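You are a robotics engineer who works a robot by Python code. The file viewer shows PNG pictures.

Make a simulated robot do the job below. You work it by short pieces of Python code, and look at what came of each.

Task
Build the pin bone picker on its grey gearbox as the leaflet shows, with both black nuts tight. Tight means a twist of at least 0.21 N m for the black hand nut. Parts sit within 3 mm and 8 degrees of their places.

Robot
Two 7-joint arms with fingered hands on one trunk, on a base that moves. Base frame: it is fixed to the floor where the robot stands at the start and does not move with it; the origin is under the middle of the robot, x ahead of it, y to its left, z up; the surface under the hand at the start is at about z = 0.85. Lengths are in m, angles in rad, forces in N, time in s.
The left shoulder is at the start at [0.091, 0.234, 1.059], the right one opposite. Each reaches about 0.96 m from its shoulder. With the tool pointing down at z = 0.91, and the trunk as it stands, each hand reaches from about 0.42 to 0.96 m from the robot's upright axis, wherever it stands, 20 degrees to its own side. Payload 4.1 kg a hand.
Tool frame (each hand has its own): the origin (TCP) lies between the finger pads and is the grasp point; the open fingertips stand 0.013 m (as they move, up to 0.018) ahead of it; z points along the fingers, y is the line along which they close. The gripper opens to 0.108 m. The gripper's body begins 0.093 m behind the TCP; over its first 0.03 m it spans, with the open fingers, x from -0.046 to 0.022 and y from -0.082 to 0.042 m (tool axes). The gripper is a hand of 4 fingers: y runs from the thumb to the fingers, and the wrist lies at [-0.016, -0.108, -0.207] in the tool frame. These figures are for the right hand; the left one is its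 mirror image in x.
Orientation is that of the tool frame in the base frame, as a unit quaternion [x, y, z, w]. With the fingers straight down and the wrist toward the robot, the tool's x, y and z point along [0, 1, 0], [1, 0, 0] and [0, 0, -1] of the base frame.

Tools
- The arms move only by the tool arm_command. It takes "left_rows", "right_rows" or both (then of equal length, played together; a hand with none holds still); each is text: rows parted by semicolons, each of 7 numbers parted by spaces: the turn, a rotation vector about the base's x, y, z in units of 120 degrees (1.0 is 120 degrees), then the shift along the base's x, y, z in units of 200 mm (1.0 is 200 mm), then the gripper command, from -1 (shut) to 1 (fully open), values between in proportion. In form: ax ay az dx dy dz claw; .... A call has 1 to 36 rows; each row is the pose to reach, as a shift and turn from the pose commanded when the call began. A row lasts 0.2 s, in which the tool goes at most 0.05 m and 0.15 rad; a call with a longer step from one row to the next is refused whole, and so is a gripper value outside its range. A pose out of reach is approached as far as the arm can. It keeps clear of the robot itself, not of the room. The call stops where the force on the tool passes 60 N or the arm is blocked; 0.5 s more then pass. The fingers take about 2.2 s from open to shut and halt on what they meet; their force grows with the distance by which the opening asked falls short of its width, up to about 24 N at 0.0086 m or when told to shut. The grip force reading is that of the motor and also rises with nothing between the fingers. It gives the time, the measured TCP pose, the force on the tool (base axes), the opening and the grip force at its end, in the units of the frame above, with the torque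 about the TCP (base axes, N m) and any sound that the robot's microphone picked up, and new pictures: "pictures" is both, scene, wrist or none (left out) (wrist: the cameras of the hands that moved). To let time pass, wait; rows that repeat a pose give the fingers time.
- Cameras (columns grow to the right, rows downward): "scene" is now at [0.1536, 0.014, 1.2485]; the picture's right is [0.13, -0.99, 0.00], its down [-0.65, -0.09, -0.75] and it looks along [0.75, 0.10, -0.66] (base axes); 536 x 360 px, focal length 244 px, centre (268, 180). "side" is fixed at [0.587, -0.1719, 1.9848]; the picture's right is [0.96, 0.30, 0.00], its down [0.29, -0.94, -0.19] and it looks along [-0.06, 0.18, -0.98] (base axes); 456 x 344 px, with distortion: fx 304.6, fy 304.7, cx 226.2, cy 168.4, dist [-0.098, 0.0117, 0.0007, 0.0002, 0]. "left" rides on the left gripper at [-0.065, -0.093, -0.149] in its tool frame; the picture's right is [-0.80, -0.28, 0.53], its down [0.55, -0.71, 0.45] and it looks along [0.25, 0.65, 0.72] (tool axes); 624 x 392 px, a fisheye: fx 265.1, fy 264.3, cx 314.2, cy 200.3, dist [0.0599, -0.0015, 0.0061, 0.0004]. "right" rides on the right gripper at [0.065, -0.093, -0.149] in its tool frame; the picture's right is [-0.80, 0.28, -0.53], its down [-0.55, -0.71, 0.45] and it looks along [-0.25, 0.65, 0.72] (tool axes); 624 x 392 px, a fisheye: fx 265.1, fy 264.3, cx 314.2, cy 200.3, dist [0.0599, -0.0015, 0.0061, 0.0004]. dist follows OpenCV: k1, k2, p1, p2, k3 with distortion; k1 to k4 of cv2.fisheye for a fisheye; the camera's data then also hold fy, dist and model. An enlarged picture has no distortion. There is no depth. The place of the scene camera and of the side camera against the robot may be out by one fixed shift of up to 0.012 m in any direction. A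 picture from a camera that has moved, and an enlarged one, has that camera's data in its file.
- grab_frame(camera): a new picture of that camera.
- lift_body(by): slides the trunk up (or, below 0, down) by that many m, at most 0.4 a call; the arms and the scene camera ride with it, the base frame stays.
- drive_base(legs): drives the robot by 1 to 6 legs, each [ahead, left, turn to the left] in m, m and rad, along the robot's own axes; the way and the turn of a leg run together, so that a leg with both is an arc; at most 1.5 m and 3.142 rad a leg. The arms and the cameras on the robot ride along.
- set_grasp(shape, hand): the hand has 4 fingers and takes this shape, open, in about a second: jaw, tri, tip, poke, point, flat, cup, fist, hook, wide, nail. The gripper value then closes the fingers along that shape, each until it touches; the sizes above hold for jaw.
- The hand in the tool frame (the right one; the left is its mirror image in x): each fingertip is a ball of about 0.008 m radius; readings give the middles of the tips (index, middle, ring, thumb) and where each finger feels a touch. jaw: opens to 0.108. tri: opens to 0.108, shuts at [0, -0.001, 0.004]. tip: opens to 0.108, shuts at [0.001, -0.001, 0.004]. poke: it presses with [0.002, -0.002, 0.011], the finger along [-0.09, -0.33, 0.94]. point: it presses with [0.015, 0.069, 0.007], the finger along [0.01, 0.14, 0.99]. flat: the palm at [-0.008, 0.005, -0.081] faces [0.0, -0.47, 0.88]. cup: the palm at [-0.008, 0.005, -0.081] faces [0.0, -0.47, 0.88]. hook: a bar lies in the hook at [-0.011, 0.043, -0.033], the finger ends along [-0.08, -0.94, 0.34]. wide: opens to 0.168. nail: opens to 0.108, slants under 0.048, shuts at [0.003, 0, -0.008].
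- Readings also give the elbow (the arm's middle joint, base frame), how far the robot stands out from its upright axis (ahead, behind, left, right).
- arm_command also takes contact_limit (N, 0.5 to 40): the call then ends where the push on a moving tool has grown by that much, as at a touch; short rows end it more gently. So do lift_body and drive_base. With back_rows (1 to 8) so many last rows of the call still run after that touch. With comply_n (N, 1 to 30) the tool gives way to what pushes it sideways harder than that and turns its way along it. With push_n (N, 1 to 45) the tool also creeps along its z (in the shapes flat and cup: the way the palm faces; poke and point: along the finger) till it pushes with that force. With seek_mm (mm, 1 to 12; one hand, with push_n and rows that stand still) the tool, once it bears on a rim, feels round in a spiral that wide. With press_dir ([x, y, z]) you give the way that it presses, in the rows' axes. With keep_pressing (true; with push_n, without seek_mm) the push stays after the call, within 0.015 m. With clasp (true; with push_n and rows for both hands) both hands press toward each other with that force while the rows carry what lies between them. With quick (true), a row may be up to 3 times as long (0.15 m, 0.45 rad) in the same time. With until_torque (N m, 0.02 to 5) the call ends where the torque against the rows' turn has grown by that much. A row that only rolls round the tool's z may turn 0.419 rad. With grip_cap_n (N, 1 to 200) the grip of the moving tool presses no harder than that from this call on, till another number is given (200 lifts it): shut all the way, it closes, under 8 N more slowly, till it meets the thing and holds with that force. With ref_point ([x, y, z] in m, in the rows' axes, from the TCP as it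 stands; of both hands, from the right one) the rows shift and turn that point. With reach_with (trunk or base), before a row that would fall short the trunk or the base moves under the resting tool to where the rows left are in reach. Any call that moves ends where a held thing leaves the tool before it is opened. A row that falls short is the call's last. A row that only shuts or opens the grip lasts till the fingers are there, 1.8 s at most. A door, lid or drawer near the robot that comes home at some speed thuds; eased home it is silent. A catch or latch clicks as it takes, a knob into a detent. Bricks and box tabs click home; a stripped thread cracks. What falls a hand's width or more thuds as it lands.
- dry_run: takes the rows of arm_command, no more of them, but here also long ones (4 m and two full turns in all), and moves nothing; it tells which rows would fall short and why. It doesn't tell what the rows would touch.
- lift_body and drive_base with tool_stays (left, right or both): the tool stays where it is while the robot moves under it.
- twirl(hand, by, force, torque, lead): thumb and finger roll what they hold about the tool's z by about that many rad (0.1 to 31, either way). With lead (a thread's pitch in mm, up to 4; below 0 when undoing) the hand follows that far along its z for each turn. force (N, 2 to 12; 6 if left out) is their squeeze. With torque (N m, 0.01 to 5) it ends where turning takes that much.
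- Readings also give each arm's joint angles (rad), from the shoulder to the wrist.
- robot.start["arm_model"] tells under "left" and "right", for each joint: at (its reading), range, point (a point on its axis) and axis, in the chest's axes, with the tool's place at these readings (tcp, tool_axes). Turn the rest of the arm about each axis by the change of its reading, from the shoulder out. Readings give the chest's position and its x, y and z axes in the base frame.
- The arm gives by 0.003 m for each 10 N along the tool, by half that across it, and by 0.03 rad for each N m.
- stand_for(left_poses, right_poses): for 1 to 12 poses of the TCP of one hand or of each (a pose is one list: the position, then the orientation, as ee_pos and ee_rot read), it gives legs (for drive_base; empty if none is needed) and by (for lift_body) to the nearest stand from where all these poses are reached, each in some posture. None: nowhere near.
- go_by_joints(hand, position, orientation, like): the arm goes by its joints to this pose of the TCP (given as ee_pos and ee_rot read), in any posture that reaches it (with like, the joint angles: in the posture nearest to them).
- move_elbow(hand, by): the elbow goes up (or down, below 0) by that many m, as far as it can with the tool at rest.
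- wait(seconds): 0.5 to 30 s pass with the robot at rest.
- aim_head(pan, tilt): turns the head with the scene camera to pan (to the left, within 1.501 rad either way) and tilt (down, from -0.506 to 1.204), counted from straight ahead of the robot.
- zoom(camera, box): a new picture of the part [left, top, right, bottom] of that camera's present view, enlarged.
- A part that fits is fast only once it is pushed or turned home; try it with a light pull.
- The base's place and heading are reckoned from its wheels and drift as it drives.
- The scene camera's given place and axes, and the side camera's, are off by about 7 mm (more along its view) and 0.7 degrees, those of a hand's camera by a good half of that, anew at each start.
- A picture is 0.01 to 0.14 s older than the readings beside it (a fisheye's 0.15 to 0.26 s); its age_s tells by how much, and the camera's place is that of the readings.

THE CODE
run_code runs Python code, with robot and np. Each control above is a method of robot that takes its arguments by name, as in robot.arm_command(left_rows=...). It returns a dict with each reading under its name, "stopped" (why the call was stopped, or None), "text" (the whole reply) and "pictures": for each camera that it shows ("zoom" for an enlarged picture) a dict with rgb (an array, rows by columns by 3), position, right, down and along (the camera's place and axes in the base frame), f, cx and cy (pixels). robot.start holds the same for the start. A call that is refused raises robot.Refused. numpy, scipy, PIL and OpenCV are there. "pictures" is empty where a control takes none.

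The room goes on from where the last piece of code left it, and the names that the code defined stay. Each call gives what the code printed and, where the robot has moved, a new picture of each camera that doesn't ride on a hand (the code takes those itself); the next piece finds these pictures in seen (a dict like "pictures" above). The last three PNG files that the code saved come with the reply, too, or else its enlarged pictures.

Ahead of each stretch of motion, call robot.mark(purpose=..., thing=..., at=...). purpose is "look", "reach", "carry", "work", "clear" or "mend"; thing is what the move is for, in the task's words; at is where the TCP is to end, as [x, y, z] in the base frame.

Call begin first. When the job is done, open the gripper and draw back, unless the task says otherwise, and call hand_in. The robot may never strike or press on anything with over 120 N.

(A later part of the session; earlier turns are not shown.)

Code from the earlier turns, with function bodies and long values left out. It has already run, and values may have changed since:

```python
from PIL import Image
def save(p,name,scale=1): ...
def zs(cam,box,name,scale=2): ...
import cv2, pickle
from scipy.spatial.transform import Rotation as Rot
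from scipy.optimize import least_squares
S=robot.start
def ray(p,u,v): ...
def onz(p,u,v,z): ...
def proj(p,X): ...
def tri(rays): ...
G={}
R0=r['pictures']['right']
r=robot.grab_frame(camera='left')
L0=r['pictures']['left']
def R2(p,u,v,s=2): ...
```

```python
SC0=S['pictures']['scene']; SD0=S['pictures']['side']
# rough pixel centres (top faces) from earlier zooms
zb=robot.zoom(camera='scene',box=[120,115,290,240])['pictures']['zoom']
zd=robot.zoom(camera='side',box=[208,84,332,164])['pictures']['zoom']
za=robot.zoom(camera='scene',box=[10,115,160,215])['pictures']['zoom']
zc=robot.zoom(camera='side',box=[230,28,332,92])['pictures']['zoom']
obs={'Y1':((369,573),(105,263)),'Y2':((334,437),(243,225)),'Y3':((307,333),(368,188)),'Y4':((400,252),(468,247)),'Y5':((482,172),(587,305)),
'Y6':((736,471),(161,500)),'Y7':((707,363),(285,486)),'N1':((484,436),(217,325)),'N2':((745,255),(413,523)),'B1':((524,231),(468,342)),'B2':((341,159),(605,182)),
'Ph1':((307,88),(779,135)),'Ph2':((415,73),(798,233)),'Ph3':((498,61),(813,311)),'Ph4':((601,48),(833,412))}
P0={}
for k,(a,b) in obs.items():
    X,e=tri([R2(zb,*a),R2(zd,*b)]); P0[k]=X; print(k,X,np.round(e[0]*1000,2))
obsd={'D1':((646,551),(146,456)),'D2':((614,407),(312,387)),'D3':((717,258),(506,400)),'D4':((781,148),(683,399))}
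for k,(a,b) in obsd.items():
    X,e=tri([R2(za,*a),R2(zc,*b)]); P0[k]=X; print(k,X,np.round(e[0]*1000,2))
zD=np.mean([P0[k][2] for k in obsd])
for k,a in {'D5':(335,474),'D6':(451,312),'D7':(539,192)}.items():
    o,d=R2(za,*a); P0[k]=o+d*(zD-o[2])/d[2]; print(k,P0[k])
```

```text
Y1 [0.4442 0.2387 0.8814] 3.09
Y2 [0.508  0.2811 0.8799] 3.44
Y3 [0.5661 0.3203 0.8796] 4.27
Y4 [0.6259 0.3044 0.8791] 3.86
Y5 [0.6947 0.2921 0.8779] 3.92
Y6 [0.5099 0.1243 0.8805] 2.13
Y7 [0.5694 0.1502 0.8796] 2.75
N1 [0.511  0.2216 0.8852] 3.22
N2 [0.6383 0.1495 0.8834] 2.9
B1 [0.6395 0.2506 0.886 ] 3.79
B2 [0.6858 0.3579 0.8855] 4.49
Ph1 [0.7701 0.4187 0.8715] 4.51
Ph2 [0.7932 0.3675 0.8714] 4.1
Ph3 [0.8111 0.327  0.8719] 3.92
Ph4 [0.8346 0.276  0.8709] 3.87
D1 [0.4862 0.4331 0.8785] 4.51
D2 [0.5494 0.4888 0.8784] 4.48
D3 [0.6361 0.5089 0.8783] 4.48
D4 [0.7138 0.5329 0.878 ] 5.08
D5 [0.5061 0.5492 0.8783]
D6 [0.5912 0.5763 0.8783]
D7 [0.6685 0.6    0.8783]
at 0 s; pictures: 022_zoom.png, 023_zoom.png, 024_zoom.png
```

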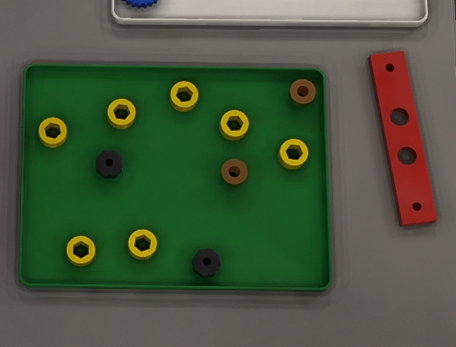

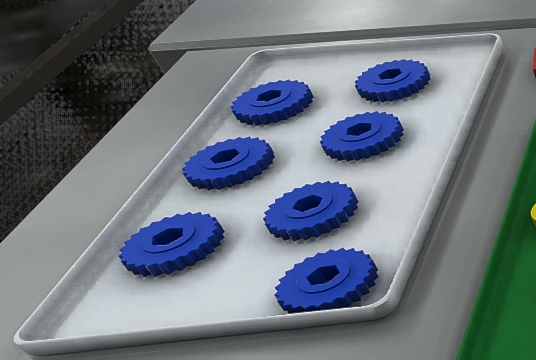

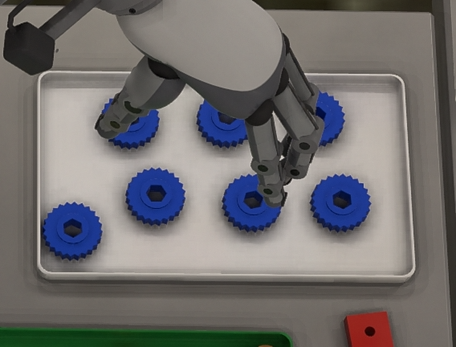

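```python
from PIL import ImageDraw
SIZE={'scene':(536,360),'side':(456,344),'left':(624,392),'right':(624,392)}
def zoomat(cam,base,X,mag=6):
    W,H=SIZE[cam]
    u,v=proj(base,X)[0]
    w,h=W/mag,H/mag
    l=min(max(u-w/2,0),W-w); t=min(max(v-h/2,0),H-h)
    p=robot.zoom(camera=cam,box=[float(l),float(t),float(l+w),float(t+h)])['pictures']['zoom']
    p['cam']=cam
    return p
def rect(p,X,half=0.035,res=0.0002):
    # picture: up = +x, left = +y
    n=int(round(2*half/res))
    a=(np.arange(n)-(n-1)/2)*res
    yy,xx=np.meshgrid(X[1]-a,X[0]-a)
    uv=proj(p,np.stack([xx.ravel(),yy.ravel(),np.full(n*n,X[2])],1)).astype(np.float32)
    return cv2.remap(p['rgb'],uv[:,0].reshape(n,n),uv[:,1].reshape(n,n),cv2.INTER_CUBIC)
def sheet(ims,cols,name,labels=None):
    h=max(i.shape[0] for i in ims); w=max(i.shape[1] for i in ims)
    rows=(len(ims)+cols-1)//cols
    o=Image.new('RGB',(cols*w,rows*h))
    for k,i in enumerate(ims):
        o.paste(Image.fromarray(i),((k%cols)*w,(k//cols)*h))
        if labels: ImageDraw.Draw(o).text(((k%cols)*w+3,(k//cols)*h+3),str(labels[k]),fill=(255,255,255))
    o.save(name)
BASE0={'scene':SC0,'side':SD0,'left':L0,'right':R0}
P0['SA']=np.array([0.5685,-0.2093,1.0041]);P0['SB']=np.array([0.5954,-0.2454,1.0036]);P0['T2']=np.array([0.6301,-0.2916,1.0073]);P0['T1']=np.array([0.5338,-0.163,1.0073])
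Z0={}
for cam in BASE0:
    for k,X in P0.items():
        u,v=proj(BASE0[cam],X)[0]; W,H=SIZE[cam]
        if 5<u<W-5 and 5<v<H-5:
            try: Z0[cam,k]=zoomat(cam,BASE0[cam],X)
            except Exception as e: print(cam,k,e)
print({a:b for a,b in Z0['left','Y1'].items() if a!='rgb'})
ks=['Y1','Y2','Y3','Y4','Y5','Y6','Y7']
ims=[];lb=[]
for cam in BASE0:
    for k in ks:
        ims.append(rect(Z0[cam,k],P0[k],0.025,0.00025) if (cam,k) in Z0 else np.zeros((200,200,3),np.uint8)); lb.append(cam+k)
sheet(ims,7,'z1.png',lb)
ks=['D1','D2','D3','D4','D5','D6','D7']
ims=[];lb=[]
for cam in BASE0:
    for k in ks:
        ims.append(rect(Z0[cam,k],P0[k],0.035,0.00035) if (cam,k) in Z0 else np.zeros((200,200,3),np.uint8)); lb.append(cam+k)
sheet(ims,7,'z2.png',lb)
ks=['N1','N2','B1','B2','Ph1','Ph2','Ph3','Ph4']
ims=[];lb=[]
for cam in BASE0:
    for k in ks:
        ims.append(rect(Z0[cam,k],P0[k],0.025,0.00025) if (cam,k) in Z0 else np.zeros((200,200,3),np.uint8)); lb.append(cam+k)
sheet(ims,8,'z3.png',lb)
```

```text
{'position': array([0.4838, 0.2868, 1.3179]), 'right': array([-0.283 , -0.7981, -0.5319]), 'down': array([-0.7058,  0.5489, -0.4478]), 'along': array([ 0.6493,  0.2487, -0.7187]), 'f': 696.1, 'cx': -464.1, 'cy': -228.4, 'age_s': 0.196, 'cam': 'left'}
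at 0 s; pictures: z1.png, z2.png, z3.png
```

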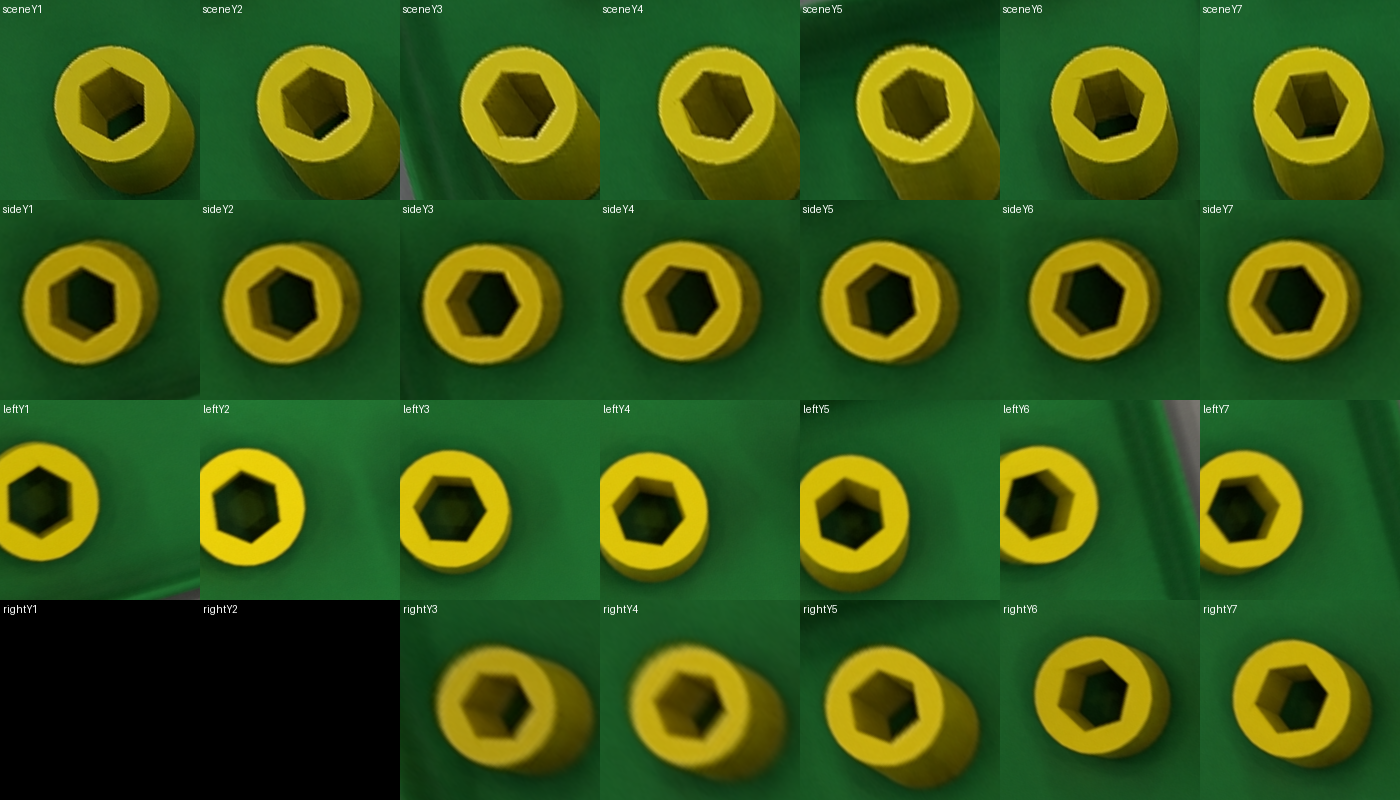

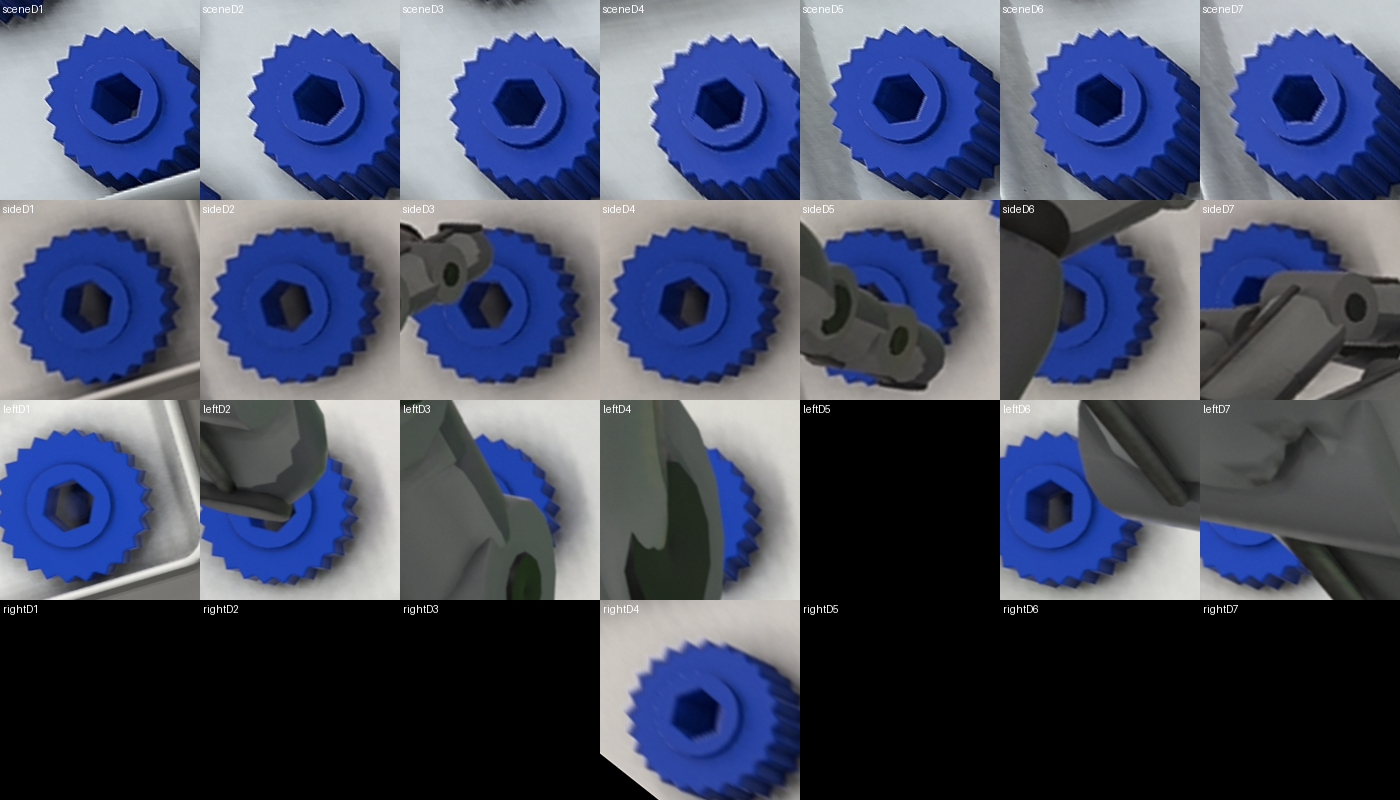

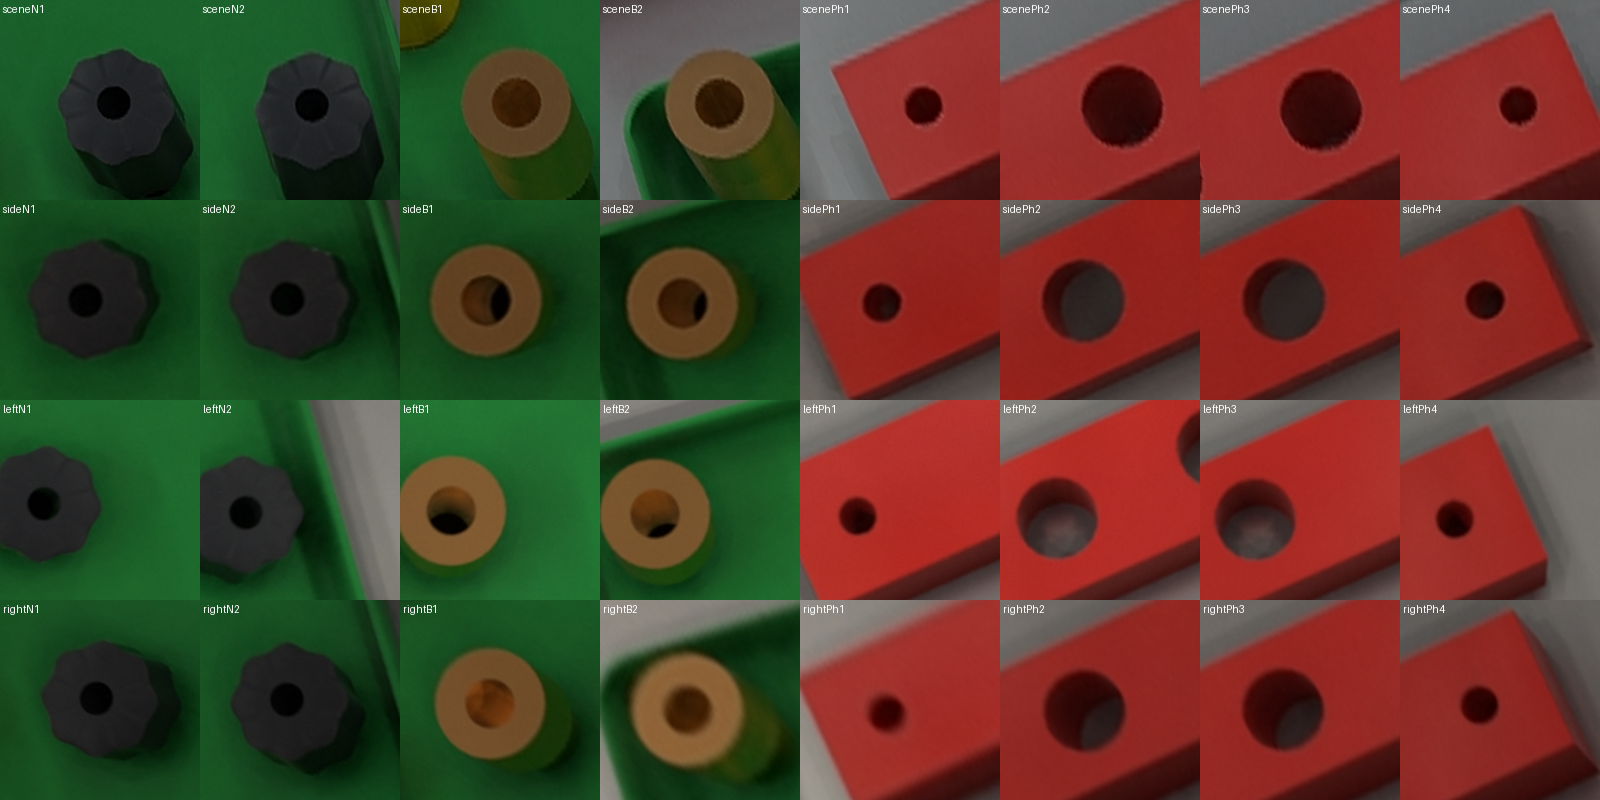

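```python
from scipy.ndimage import map_coordinates, gaussian_filter
from scipy.optimize import minimize
def outline(kind,ang,size,n=60):
    # returns points and outward normals (xy); hex: ang = direction of a vertex, size = across flats
    if kind=='hex':
        pts=[];nr=[]
        for k in range(6):
            a=ang+np.pi/6+k*np.pi/3; nn=np.array([np.cos(a),np.sin(a)]); t=np.array([-nn[1],nn[0]])
            for s in np.linspace(-0.4,0.4,n//6): pts.append(nn*size/2+t*s*size/np.sqrt(3)); nr.append(nn)
        return np.array(pts),np.array(nr)
    a=np.linspace(0,2*np.pi,n,endpoint=False); nr=np.stack([np.cos(a),np.sin(a)],1)
    return nr*size/2,nr
def fitshape(p,X,kind,size,search=0.02,sign=1,ch=None,ang0=None,w=0.0004,res=0.0002,fixsize=False):
    half=search+size/2+0.004
    im=rect(p,X,half,res).astype(float); n=im.shape[0]
    g=im.sum(2) if ch is None else im@np.array(ch,float)
    g=np.sqrt(np.maximum(g,0)+5)
    def samp(G,xy): return map_coordinates(G,[(n-1)/2-xy[...,0]/res,(n-1)/2-xy[...,1]/res],order=1,mode='nearest')
    G1=gaussian_filter(g,2.0); G0=gaussian_filter(g,0.8)
    best=None
    st=np.arange(-search,search+1e-9,0.0005)
    cc=np.stack(np.meshgrid(st,st),-1).reshape(-1,1,2)
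    angs=[0] if kind!='hex' else (np.radians(np.arange(0,60,10)) if ang0 is None else [ang0])
    for a in angs:
        pt,nr=outline(kind,a,size,24)
        d=sign*(samp(G1,cc+pt+nr*0.0009)-samp(G1,cc+pt-nr*0.0009))
        s=np.sqrt(np.maximum(d,0)).mean(1)-0.5*np.sqrt(np.maximum(-d,0)).mean(1)
        i=s.argmax()
        if best is None or s[i]>best[0]: best=(s[i],cc[i,0],a)
    def f(q):
        pt,nr=outline(kind,q[2]*0.1,size if fixsize else q[3]/1000,72); c=q[:2]/1000
        d=sign*(samp(G0,c+pt+nr*w)-samp(G0,c+pt-nr*w))
        return -(np.sign(d)*np.sqrt(np.abs(d))).mean()
    q0=np.array([best[1][0]*1000,best[1][1]*1000,best[2]*10,size*1000])
    r=minimize(f,q0,method='Nelder-Mead',options=dict(initial_simplex=np.vstack([q0,q0+np.eye(4)*0.4]),xatol=0.005,fatol=1e-5))
    q=r.x
    C=np.array([X[0]+q[0]/1000,X[1]+q[1]/1000,X[2]])
    return dict(C=C,ang=np.degrees(q[2]*0.1)%60,size=q[3] if not fixsize else size*1000,score=-r.fun,uv=proj(p,C)[0])
F0={}
ok={'scene':list(P0),'side':[k for k in P0 if k not in('D5','D6','D7','T1')],'left':[k for k in P0 if k not in('D2','D3','D4','D5','D7')],'right':list(P0)}
for (cam,k),p in Z0.items():
    if k not in ok[cam] or k[0] in 'ST': continue
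    if k[0] in 'YD': kind,size='hex',0.0163
    elif k[0]=='N': kind,size='circ',0.0083
    elif k[0]=='B': kind,size='circ',0.0124
    elif k in('Ph1','Ph4'): kind,size='circ',0.0093
    else: kind,size='circ',0.0204
    F0[cam,k]=f=fitshape(p,P0[k],kind,size)
for k in P0:
    for cam in BASE0:
        if (cam,k) in F0:
            f=F0[cam,k]; print(k,cam,np.round((f['C']-P0[k])*1000,1)[:2],round(f['ang'],1),round(f['size'],2),round(f['score'],2))
```

```text
Y1 scene [-1. -3.] 1.1 15.98 2.76
Y1 side [-1.2  4.5] 2.1 16.15 2.45
Y1 left [-0.6 14.9] 1.6 15.68 2.66
Y2 scene [-0.9 -3.7] 7.7 16.05 2.74
Y2 side [-1.1  4.4] 7.7 16.22 2.47
Y2 left [-1.9 13.5] 7.4 15.66 3.02
Y3 scene [-1.2 -4.7] 26.4 16.05 2.69
Y3 side [-1.   4.4] 27.6 16.13 2.53
Y3 left [-2.2 12.5] 27.3 15.83 2.81
Y3 right [-1.6  1. ] 27.2 15.64 1.87
Y4 scene [-1.4 -4.2] 19.7 16.02 2.58
Y4 side [-0.2  4.6] 21.2 16.12 2.58
Y4 left [-2.7 12.8] 20.9 15.9 2.66
Y4 right [-1.5  2.7] 20.7 15.57 1.81
Y5 scene [-1.1 -3.7] 8.8 16.01 2.62
Y5 side [-0.2  4.9] 9.0 16.11 2.62
Y5 left [-3.5 12.5] 9.0 15.85 2.59
Y5 right [-1.6  4. ] 9.5 15.91 2.25
Y6 scene [-1.1 -2.3] 46.8 15.96 2.8
Y6 side [-0.   2.8] 46.9 16.08 2.65
Y6 left [-1.2 15.1] 46.8 15.67 2.58
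Y6 right [1.2 1.8] 46.7 15.92 2.59
Y7 scene [-1.4 -2.9] 36.6 15.99 2.74
Y7 side [-0.1  3.1] 36.9 16.15 2.72
Y7 left [-2.2 14. ] 37.0 15.8 2.61
Y7 right [0.3 2.2] 37.6 15.94 2.58
N1 scene [-0.7 -3.4] 2.3 8.21 2.7
N1 side [-0.1  3.6] 1.9 8.16 2.2
N1 left [-0.9 14. ] 2.8 7.97 2.24
N1 right [0.4 0.9] 3.3 8.1 2.3
N2 scene [-1.3 -3. ] 1.0 8.17 2.63
N2 side [0.2 3.2] 1.3 8.14 2.27
N2 left [-3.2 13.5] 2.8 7.94 2.28
N2 right [0.1 3.3] 1.4 8.1 2.25
B1 scene [-0.7 -4.1] 2.4 12.19 2.04
B1 side [-0.1  3.6] 2.5 12.24 2.11
B1 left [-2.6 12.2] 3.5 11.99 2.13
B1 right [-1.   2.4] 2.3 12.17 1.44
B2 scene [-0.9 -4.9] 1.3 12.08 2.37
B2 side [-0.9  4.4] 2.3 12.2 2.07
B2 left [-3.4 11.3] 1.7 12.11 1.87
B2 right [-2.6  3.1] 5.9 11.48 1.69
Ph1 scene [-1.5 -5.9] 1.2 9.16 2.37
Ph1 side [-0.8  4.5] 0.6 9.26 2.13
Ph1 left [-4.  10.6] 2.9 8.98 2.18
Ph1 right [-3.4  3.4] 4.5 8.39 1.66
Ph2 scene [-1.6 -5.6] 3.3 19.97 2.15
Ph2 side [-0.3  4.2] 2.4 20.31 1.65
Ph2 left [-4.6 10.7] 2.2 19.97 1.57
Ph2 right [-2.8  3.8] 3.0 19.93 1.65
Ph3 scene [-2.4 -5.3] 3.1 19.92 2.11
Ph3 side [-0.  4.] 2.1 20.31 1.66
Ph3 left [-4.9 11.2] 3.7 19.9 1.52
Ph3 right [-2.5  4.2] 3.8 19.91 1.68
Ph4 scene [-1.4 -4.6] 2.5 9.09 2.29
Ph4 side [-0.1  3.8] 2.8 9.32 2.26
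Ph4 left [-4.8 11.3] 3.0 8.94 2.15
Ph4 right [-1.3  5.1] 1.7 8.99 2.05
D1 scene [ 0.5 -5.6] 50.6 16.07 2.49
D1 side [-2.4  4.7] 50.3 16.44 1.87
D1 left [-2.  11.1] 50.1 16.36 1.91
D2 scene [ 0.1 -6.3] 15.7 16.07 2.51
D2 side [-2.1  4.9] 15.6 16.42 1.81
D3 scene [-0.8 -6.8] 30.2 16.08 2.36
D3 side [-1.8  5.2] 30.0 16.34 1.8
D4 scene [-1.5 -7. ] 48.7 15.95 2.42
D4 side [-1.4  5.4] 48.8 16.38 1.88
D4 right [-4.8  1.6] 48.7 15.73 1.73
D5 scene [0.4 0.3] 38.3 16.14 2.53
D6 scene [-0.2  0.4] 57.9 15.91 2.42
D6 left [-2.3 17.8] 57.6 16.17 1.95
D7 scene [0.6 0.7] 30.0 16.0 2.44
at 0 s; pictures: none, as the robot has not moved
```

```python
ims=[];lb=[]
for cam in BASE0:
    for k in ['T1','SA','SB','T2']:
        ims.append(rect(Z0[cam,k],P0[k],0.03,0.0002) if (cam,k) in Z0 else np.zeros((300,300,3),np.uint8)); lb.append(cam+k)
sheet(ims,4,'z1.png',lb)
p=zoomat('right',R0,[0.55,-0.19,0.95],4); save(p,'z2.png',2)
```

```text
at 0 s; pictures: z1.png, z2.png
```

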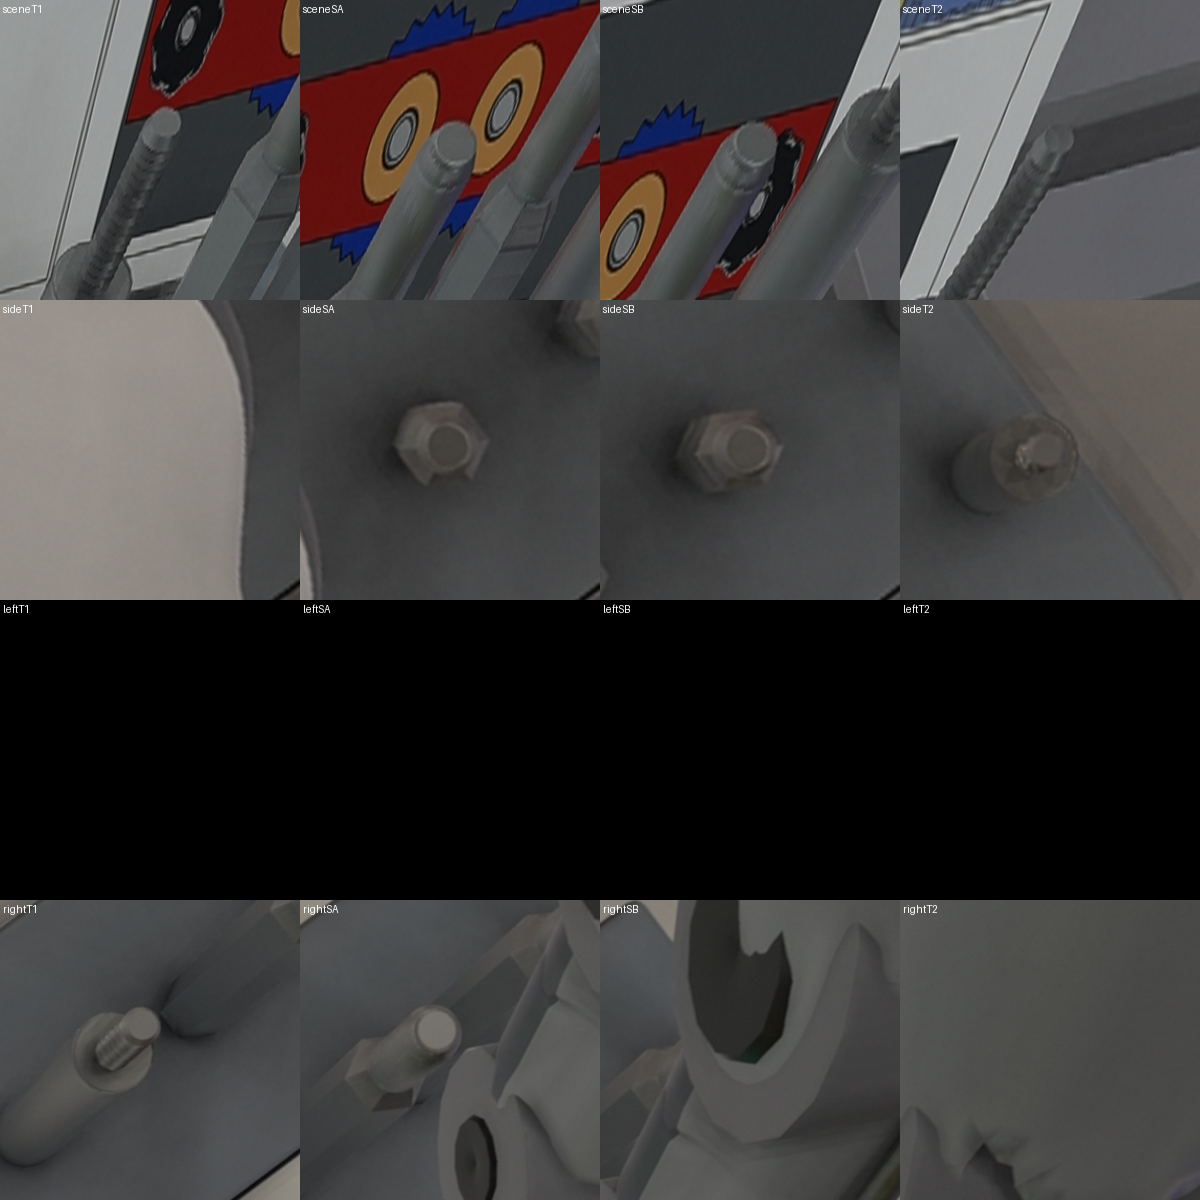

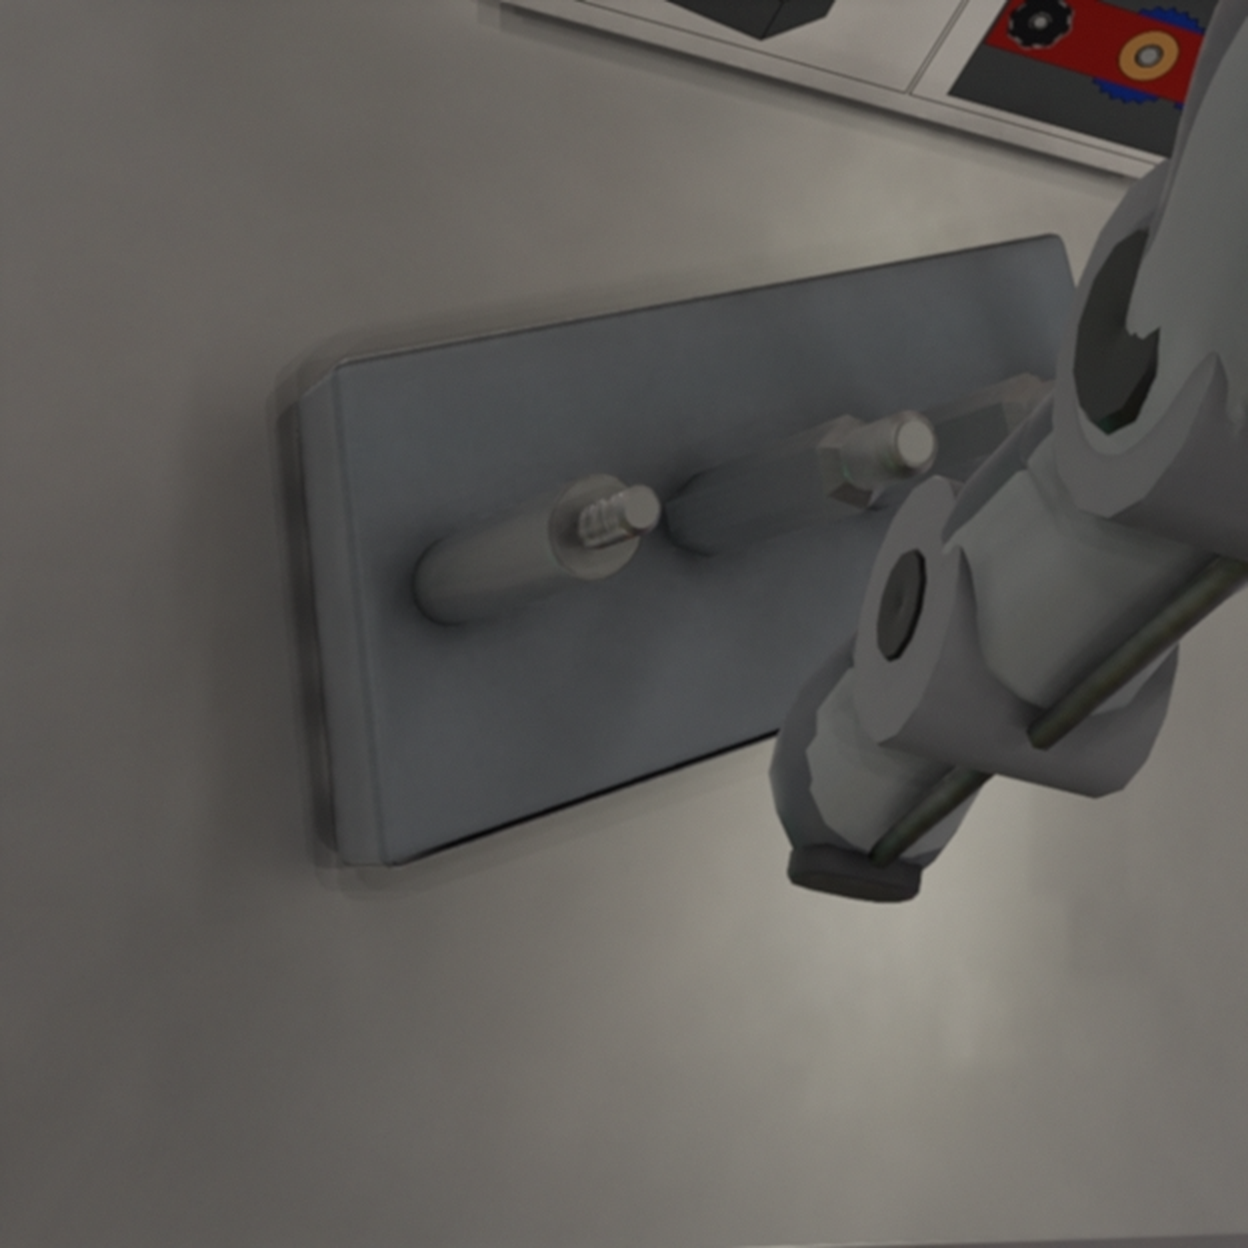

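```python
def meta(p): return {k:(np.array(v,float) if k in('position','right','down','along') else v) for k,v in p.items() if k!='rgb'}
OBS=[]  # (cam, meta, name, uv, sigma_mm)
for (cam,k),f in F0.items():
    if (cam,k) in [('right','Ph1'),('right','B2'),('right','D4'),('right','Y3'),('right','Y4')]: s=0.8
    else: s=0.25
    OBS.append((cam,meta(Z0[cam,k]),k,f['uv'],s))
def rectpt(X,u,v,half,res):
    n=int(round(2*half/res)); return np.array([X[0]-(v-(n-1)/2)*res,X[1]-(u-(n-1)/2)*res,X[2]])
for cam,k,u,v in [('scene','T1',160,123),('scene','SA',153,142),('scene','SB',153,143),('scene','T2',158,140),('side','SA',149,145),('side','SB',146,147),('side','T2',145,148),('right','T1',141,126),('right','SA',136,129)]:
    OBS.append((cam,meta(Z0[cam,k]),k,proj(Z0[cam,k],rectpt(P0[k],u,v,0.03,0.0002))[0],0.3))
CAMS=['scene','side','left','right']
CAL={c:np.zeros(6) for c in CAMS}
def corr(p,c6):
    Rm=np.stack([p['right'],p['down'],p['along']],1)
    U,_,Vt=np.linalg.svd(Rm); Rm=U@Vt
    R2_=Rm@Rot.from_rotvec(c6[:3]).as_matrix()
    q=dict(p); q['position']=np.array(p['position'])+Rm@c6[3:]; q['right'],q['down'],q['along']=R2_.T
    return q
def cal(p,cam=None): return corr(p,CAL[cam or p['cam']])
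PRI={'scene':(0.009,0.008),'side':(0.009,0.009),'left':(0.0045,0.003),'right':(0.0045,0.003)}
free=[k for k in P0 if k[0] not in 'STP']
def unpack(x):
    c={cam:x[6*i:6*i+6] for i,cam in enumerate(CAMS)}; x=x[24:]
    zs_=dict(zip('YDNBP',x[:5])); g=x[5:12]; pl=x[12:15]; x=x[15:]
    P={k:np.array([x[2*i],x[2*i+1],zs_[k[0]]]) for i,k in enumerate(free)}
    d=np.array([np.cos(g[2]),np.sin(g[2])])
    for k,s,z in [('T1',-g[4],g[6]),('SA',-g[3],g[5]),('SB',g[3],g[5]),('T2',g[4],g[6])]: P[k]=np.r_[g[:2]+s*d,z]
    d=np.array([np.cos(pl[2]),np.sin(pl[2])])
    for k,s in [('Ph1',-g[4]),('Ph2',-g[3]),('Ph3',g[3]),('Ph4',g[4])]: P[k]=np.r_[pl[:2]+s*d,zs_['P']]
    return c,P,g,pl
x0=np.r_[np.zeros(24),0.88,0.878,0.885,0.886,0.871, 0.582,-0.227,-0.93,0.0225,0.08,1.004,1.007, 0.802,0.347,-1.15, np.concatenate([P0[k][:2] for k in free])]
def resid(x):
    c,P,g,pl=unpack(x); r=[]
    for cam,m,k,uv,s in OBS:
        q=corr(m,c[cam]); o,d=ray(q,*uv); v=P[k]-o; e=v-d*(v@d)
        a=np.cross(d,[0,0,1.]) if abs(d[2])<0.99 else np.cross(d,[1.,0,0]); a/=np.linalg.norm(a); b=np.cross(d,a)
        r+= [e@a*1000/s,e@b*1000/s]
    for cam in CAMS: r+=list(c[cam][:3]/PRI[cam][0])+list(c[cam][3:]/PRI[cam][1])
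    return np.array(r)
sol=least_squares(resid,x0,x_scale=0.001,loss='soft_l1',f_scale=2)
c,P,g,pl=unpack(sol.x); CAL.update(c)
print('rms',np.sqrt((sol.fun**2).mean()))
for cam in CAMS: print(cam,np.degrees(c[cam][:3]),c[cam][3:]*1000)
for k in P: print(k,P[k])
print(g,np.degrees(g[2]),pl,np.degrees(pl[2]))
cov=np.linalg.inv(sol.jac.T@sol.jac); print(np.sqrt(np.diag(cov))[24:41]*1000)
for cam in CAMS:
    for k in ['Y1','Y5','Y7','D1','Ph2']:
        if (cam,k) in Z0:
            f=fitshape(cal(Z0[cam,k]),P[k],'hex' if k[0]!='P' else 'circ',0.016 if k[0]!='P' else 0.02,search=0.002); print(cam,k,round(f['size'],2),round(f['ang'],1),(f['C']-P[k])*1000)
```

```text
rms 0.339959327189164
scene [ 0.0207 -0.3355 -0.2025] [-5.3652  4.4974 -5.0206]
side [ 0.09    0.3946 -0.1022] [-3.8933  0.2675  1.2531]
left [-0.0145 -0.1249 -0.2856] [-0.1391 -2.0653 -0.4541]
right [-0.2642 -0.1145  0.3112] [-1.02   -0.0284  0.8355]
Y1 [0.4446 0.2505 0.8686]
Y2 [0.5091 0.293  0.8686]
Y3 [0.5682 0.3326 0.8686]
Y4 [0.6292 0.3169 0.8686]
Y5 [0.6987 0.3043 0.8686]
Y6 [0.5124 0.133  0.8686]
Y7 [0.5724 0.1592 0.8686]
N1 [0.5133 0.2322 0.8735]
N2 [0.6421 0.1585 0.8735]
B1 [0.643  0.2611 0.8765]
B2 [0.689  0.3703 0.8765]
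D1 [0.4859 0.4462 0.8686]
D2 [0.55   0.5031 0.8686]
D3 [0.6379 0.5239 0.8686]
D4 [0.7168 0.5486 0.8686]
D5 [0.5054 0.5718 0.8686]
D6 [0.5921 0.6003 0.8686]
D7 [0.6722 0.6257 0.8686]
T1 [ 0.5379 -0.1605  1.0039]
SA [ 0.572  -0.2066  0.9992]
SB [ 0.5986 -0.2426  0.9992]
T2 [ 0.6327 -0.2888  1.0039]
Ph1 [0.7744 0.4323 0.8624]
Ph2 [0.798  0.3801 0.8624]
Ph3 [0.8165 0.3393 0.8624]
Ph4 [0.8402 0.287  0.8624]
[ 0.5853 -0.2246 -0.9343  0.0224  0.0798  0.9992  1.0039] -53.529579989099126 [ 0.8073  0.3597 -1.1455] -65.63098576626301
[4.5576 4.5898 4.5205 4.5055 4.627  2.5897 3.3892 3.9538 0.206  0.6809 3.643  3.6185 3.7909 3.3735 3.6092 2.2432 2.5886]
scene Y1 16.55 1.7 [ 0.0254 -0.0408  0.    ]
scene Y5 16.47 9.2 [-0.0691 -0.0984  0.    ]
scene Y7 16.51 36.7 [-0.017  -0.0566  0.    ]
scene D1 16.53 51.0 [ 0.0224 -0.0179  0.    ]
scene Ph2 20.49 0.1 [-0.0001  0.0149  0.    ]
side Y1 16.34 2.2 [-0.0445  0.0412  0.    ]
side Y5 16.29 8.9 [0.0402 0.0893 0.    ]
side Y7 16.3 36.8 [-0.0492  0.1049  0.    ]
side D1 16.62 50.3 [ 0.1163 -0.013   0.    ]
side Ph2 20.57 0.0 [0.0997 0.0535 0.    ]
left Y1 16.19 2.0 [ 0.0083 -0.0062  0.    ]
left Y5 16.27 9.2 [-0.0321 -0.03    0.    ]
left Y7 16.27 37.2 [ 0.0119 -0.0233  0.    ]
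left D1 16.77 50.3 [-0.1334  0.0258  0.    ]
left Ph2 20.49 1.3 [-0.1812 -0.0198  0.    ]
right Y5 16.25 9.0 [-0.0001  0.0051  0.    ]
right Y7 16.33 36.8 [ 0.0473 -0.0314  0.    ]
right Ph2 20.34 1.2 [-0.1092  0.012   0.    ]
at 0 s; pictures: none, as the robot has not moved
```

```python
for k in G: G[k]['cam']='scene' if k.startswith('sc') else 'side'
def px(p,u,v,s=2): return ray(cal(p),(u+0.5)/s-0.5,(v+0.5)/s-0.5)
def on(r,z): o,d=r; return o+d*(z-o[2])/d[2]
def zat(r,xy,rad=0):
    o,d=r; t=((np.array(xy[:2])-o[:2])@d[:2])/(d[:2]@d[:2]); t-=rad/np.linalg.norm(d[:2]); return o+d*t
print('T1 shoulder',zat(px(G['sc_top'],204,447),P['T1']),P['T1'])
print('T2 shoulder',zat(px(G['sc_top'],842,185),P['T2']))
print('corner',tri([px(G['sc_top'],920,703),px(G['sd'],340,683)]))
zg=0.8925
for nm,pts in [('SA',[(519,221),(562,251),(614,251)]),('SB',[(688,143),(730,172),(781,171)])]:
    for q in pts:
        X=on(px(G['sc_bot'],*q),zg); d=X-P[nm]; print(nm,np.hypot(*d[:2])*1000,np.degrees(np.arctan2(d[1],d[0]))%60)
ims=[rect(cal(G['sc_bot']),np.r_[P[k][:2],zg],0.02,0.0001) for k in ['T1','SA','SB']]
ims+=[rect(cal(G['sc_top']),np.r_[P[k][:2],z],0.02,0.0001) for k,z in [('T1',0.982),('SA',0.972),('SB',0.972)]]
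ims+=[rect(cal(G['sd']),np.r_[P[k][:2],z],0.02,0.0001) for k,z in [('T2',0.982),('SA',0.972),('SB',0.972)]]
sheet(ims,3,'z1.png')
def overlay(p,lines,name=None,s=2,col=(255,0,255)):
    im=Image.fromarray(p['rgb']).resize((p['rgb'].shape[1]*s,p['rgb'].shape[0]*s),Image.LANCZOS); D=ImageDraw.Draw(im)
    for L in lines:
        uv=(proj(p,L)+0.5)*s-0.5; D.line([tuple(a) for a in uv],fill=col,width=1)
    if name: im.save(name)
    return np.array(im)
def circ(X,dia,z=None,n=48):
    a=np.linspace(0,2*np.pi,n+1); return np.stack([X[0]+dia/2*np.cos(a),X[1]+dia/2*np.sin(a),np.full(n+1,X[2] if z is None else z)],1)
def hexl(X,af,ang,z=None):
    a=np.radians(ang)+np.arange(7)*np.pi/3; r=af/np.sqrt(3); return np.stack([X[0]+r*np.cos(a),X[1]+r*np.sin(a),np.full(7,X[2] if z is None else z)],1)
L=[]
for k in('SA','SB'): L+=[hexl(P[k],0.016,36.5,zg),hexl(P[k],0.016,36.5,0.972),circ(P[k],0.012,0.9775),circ(P[k],0.0095),circ(P[k],0.012,0.9972)]
for k in('T1','T2'): L+=[circ(P[k],0.018,zg),circ(P[k],0.018,0.982),circ(P[k],0.008,0.982),circ(P[k],0.0065)]
overlay(cal(G['sc_top']),L,'z2.png'); overlay(cal(G['sc_bot']),L,'z3.png');
```

```text
T1 shoulder [ 0.5375 -0.1612  0.982 ] [ 0.5379 -0.1605  1.0039]
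T2 shoulder [ 0.6324 -0.2892  0.9818]
corner (array([ 0.6045, -0.3321,  0.8925]), [np.float64(0.0002271598399543049), np.float64(0.00022715983995454125)])
SA 7.326837677210314 20.372637015082304
SA 6.258238178019236 45.119150104970515
SA 8.958112358976665 57.830768414394214
SB 6.899326569093222 17.33016589881008
SB 6.2037993083925596 46.29618907665346
SB 9.068879891174445 0.6809639976472965
at 0 s; pictures: z1.png, z2.png, z3.png
```

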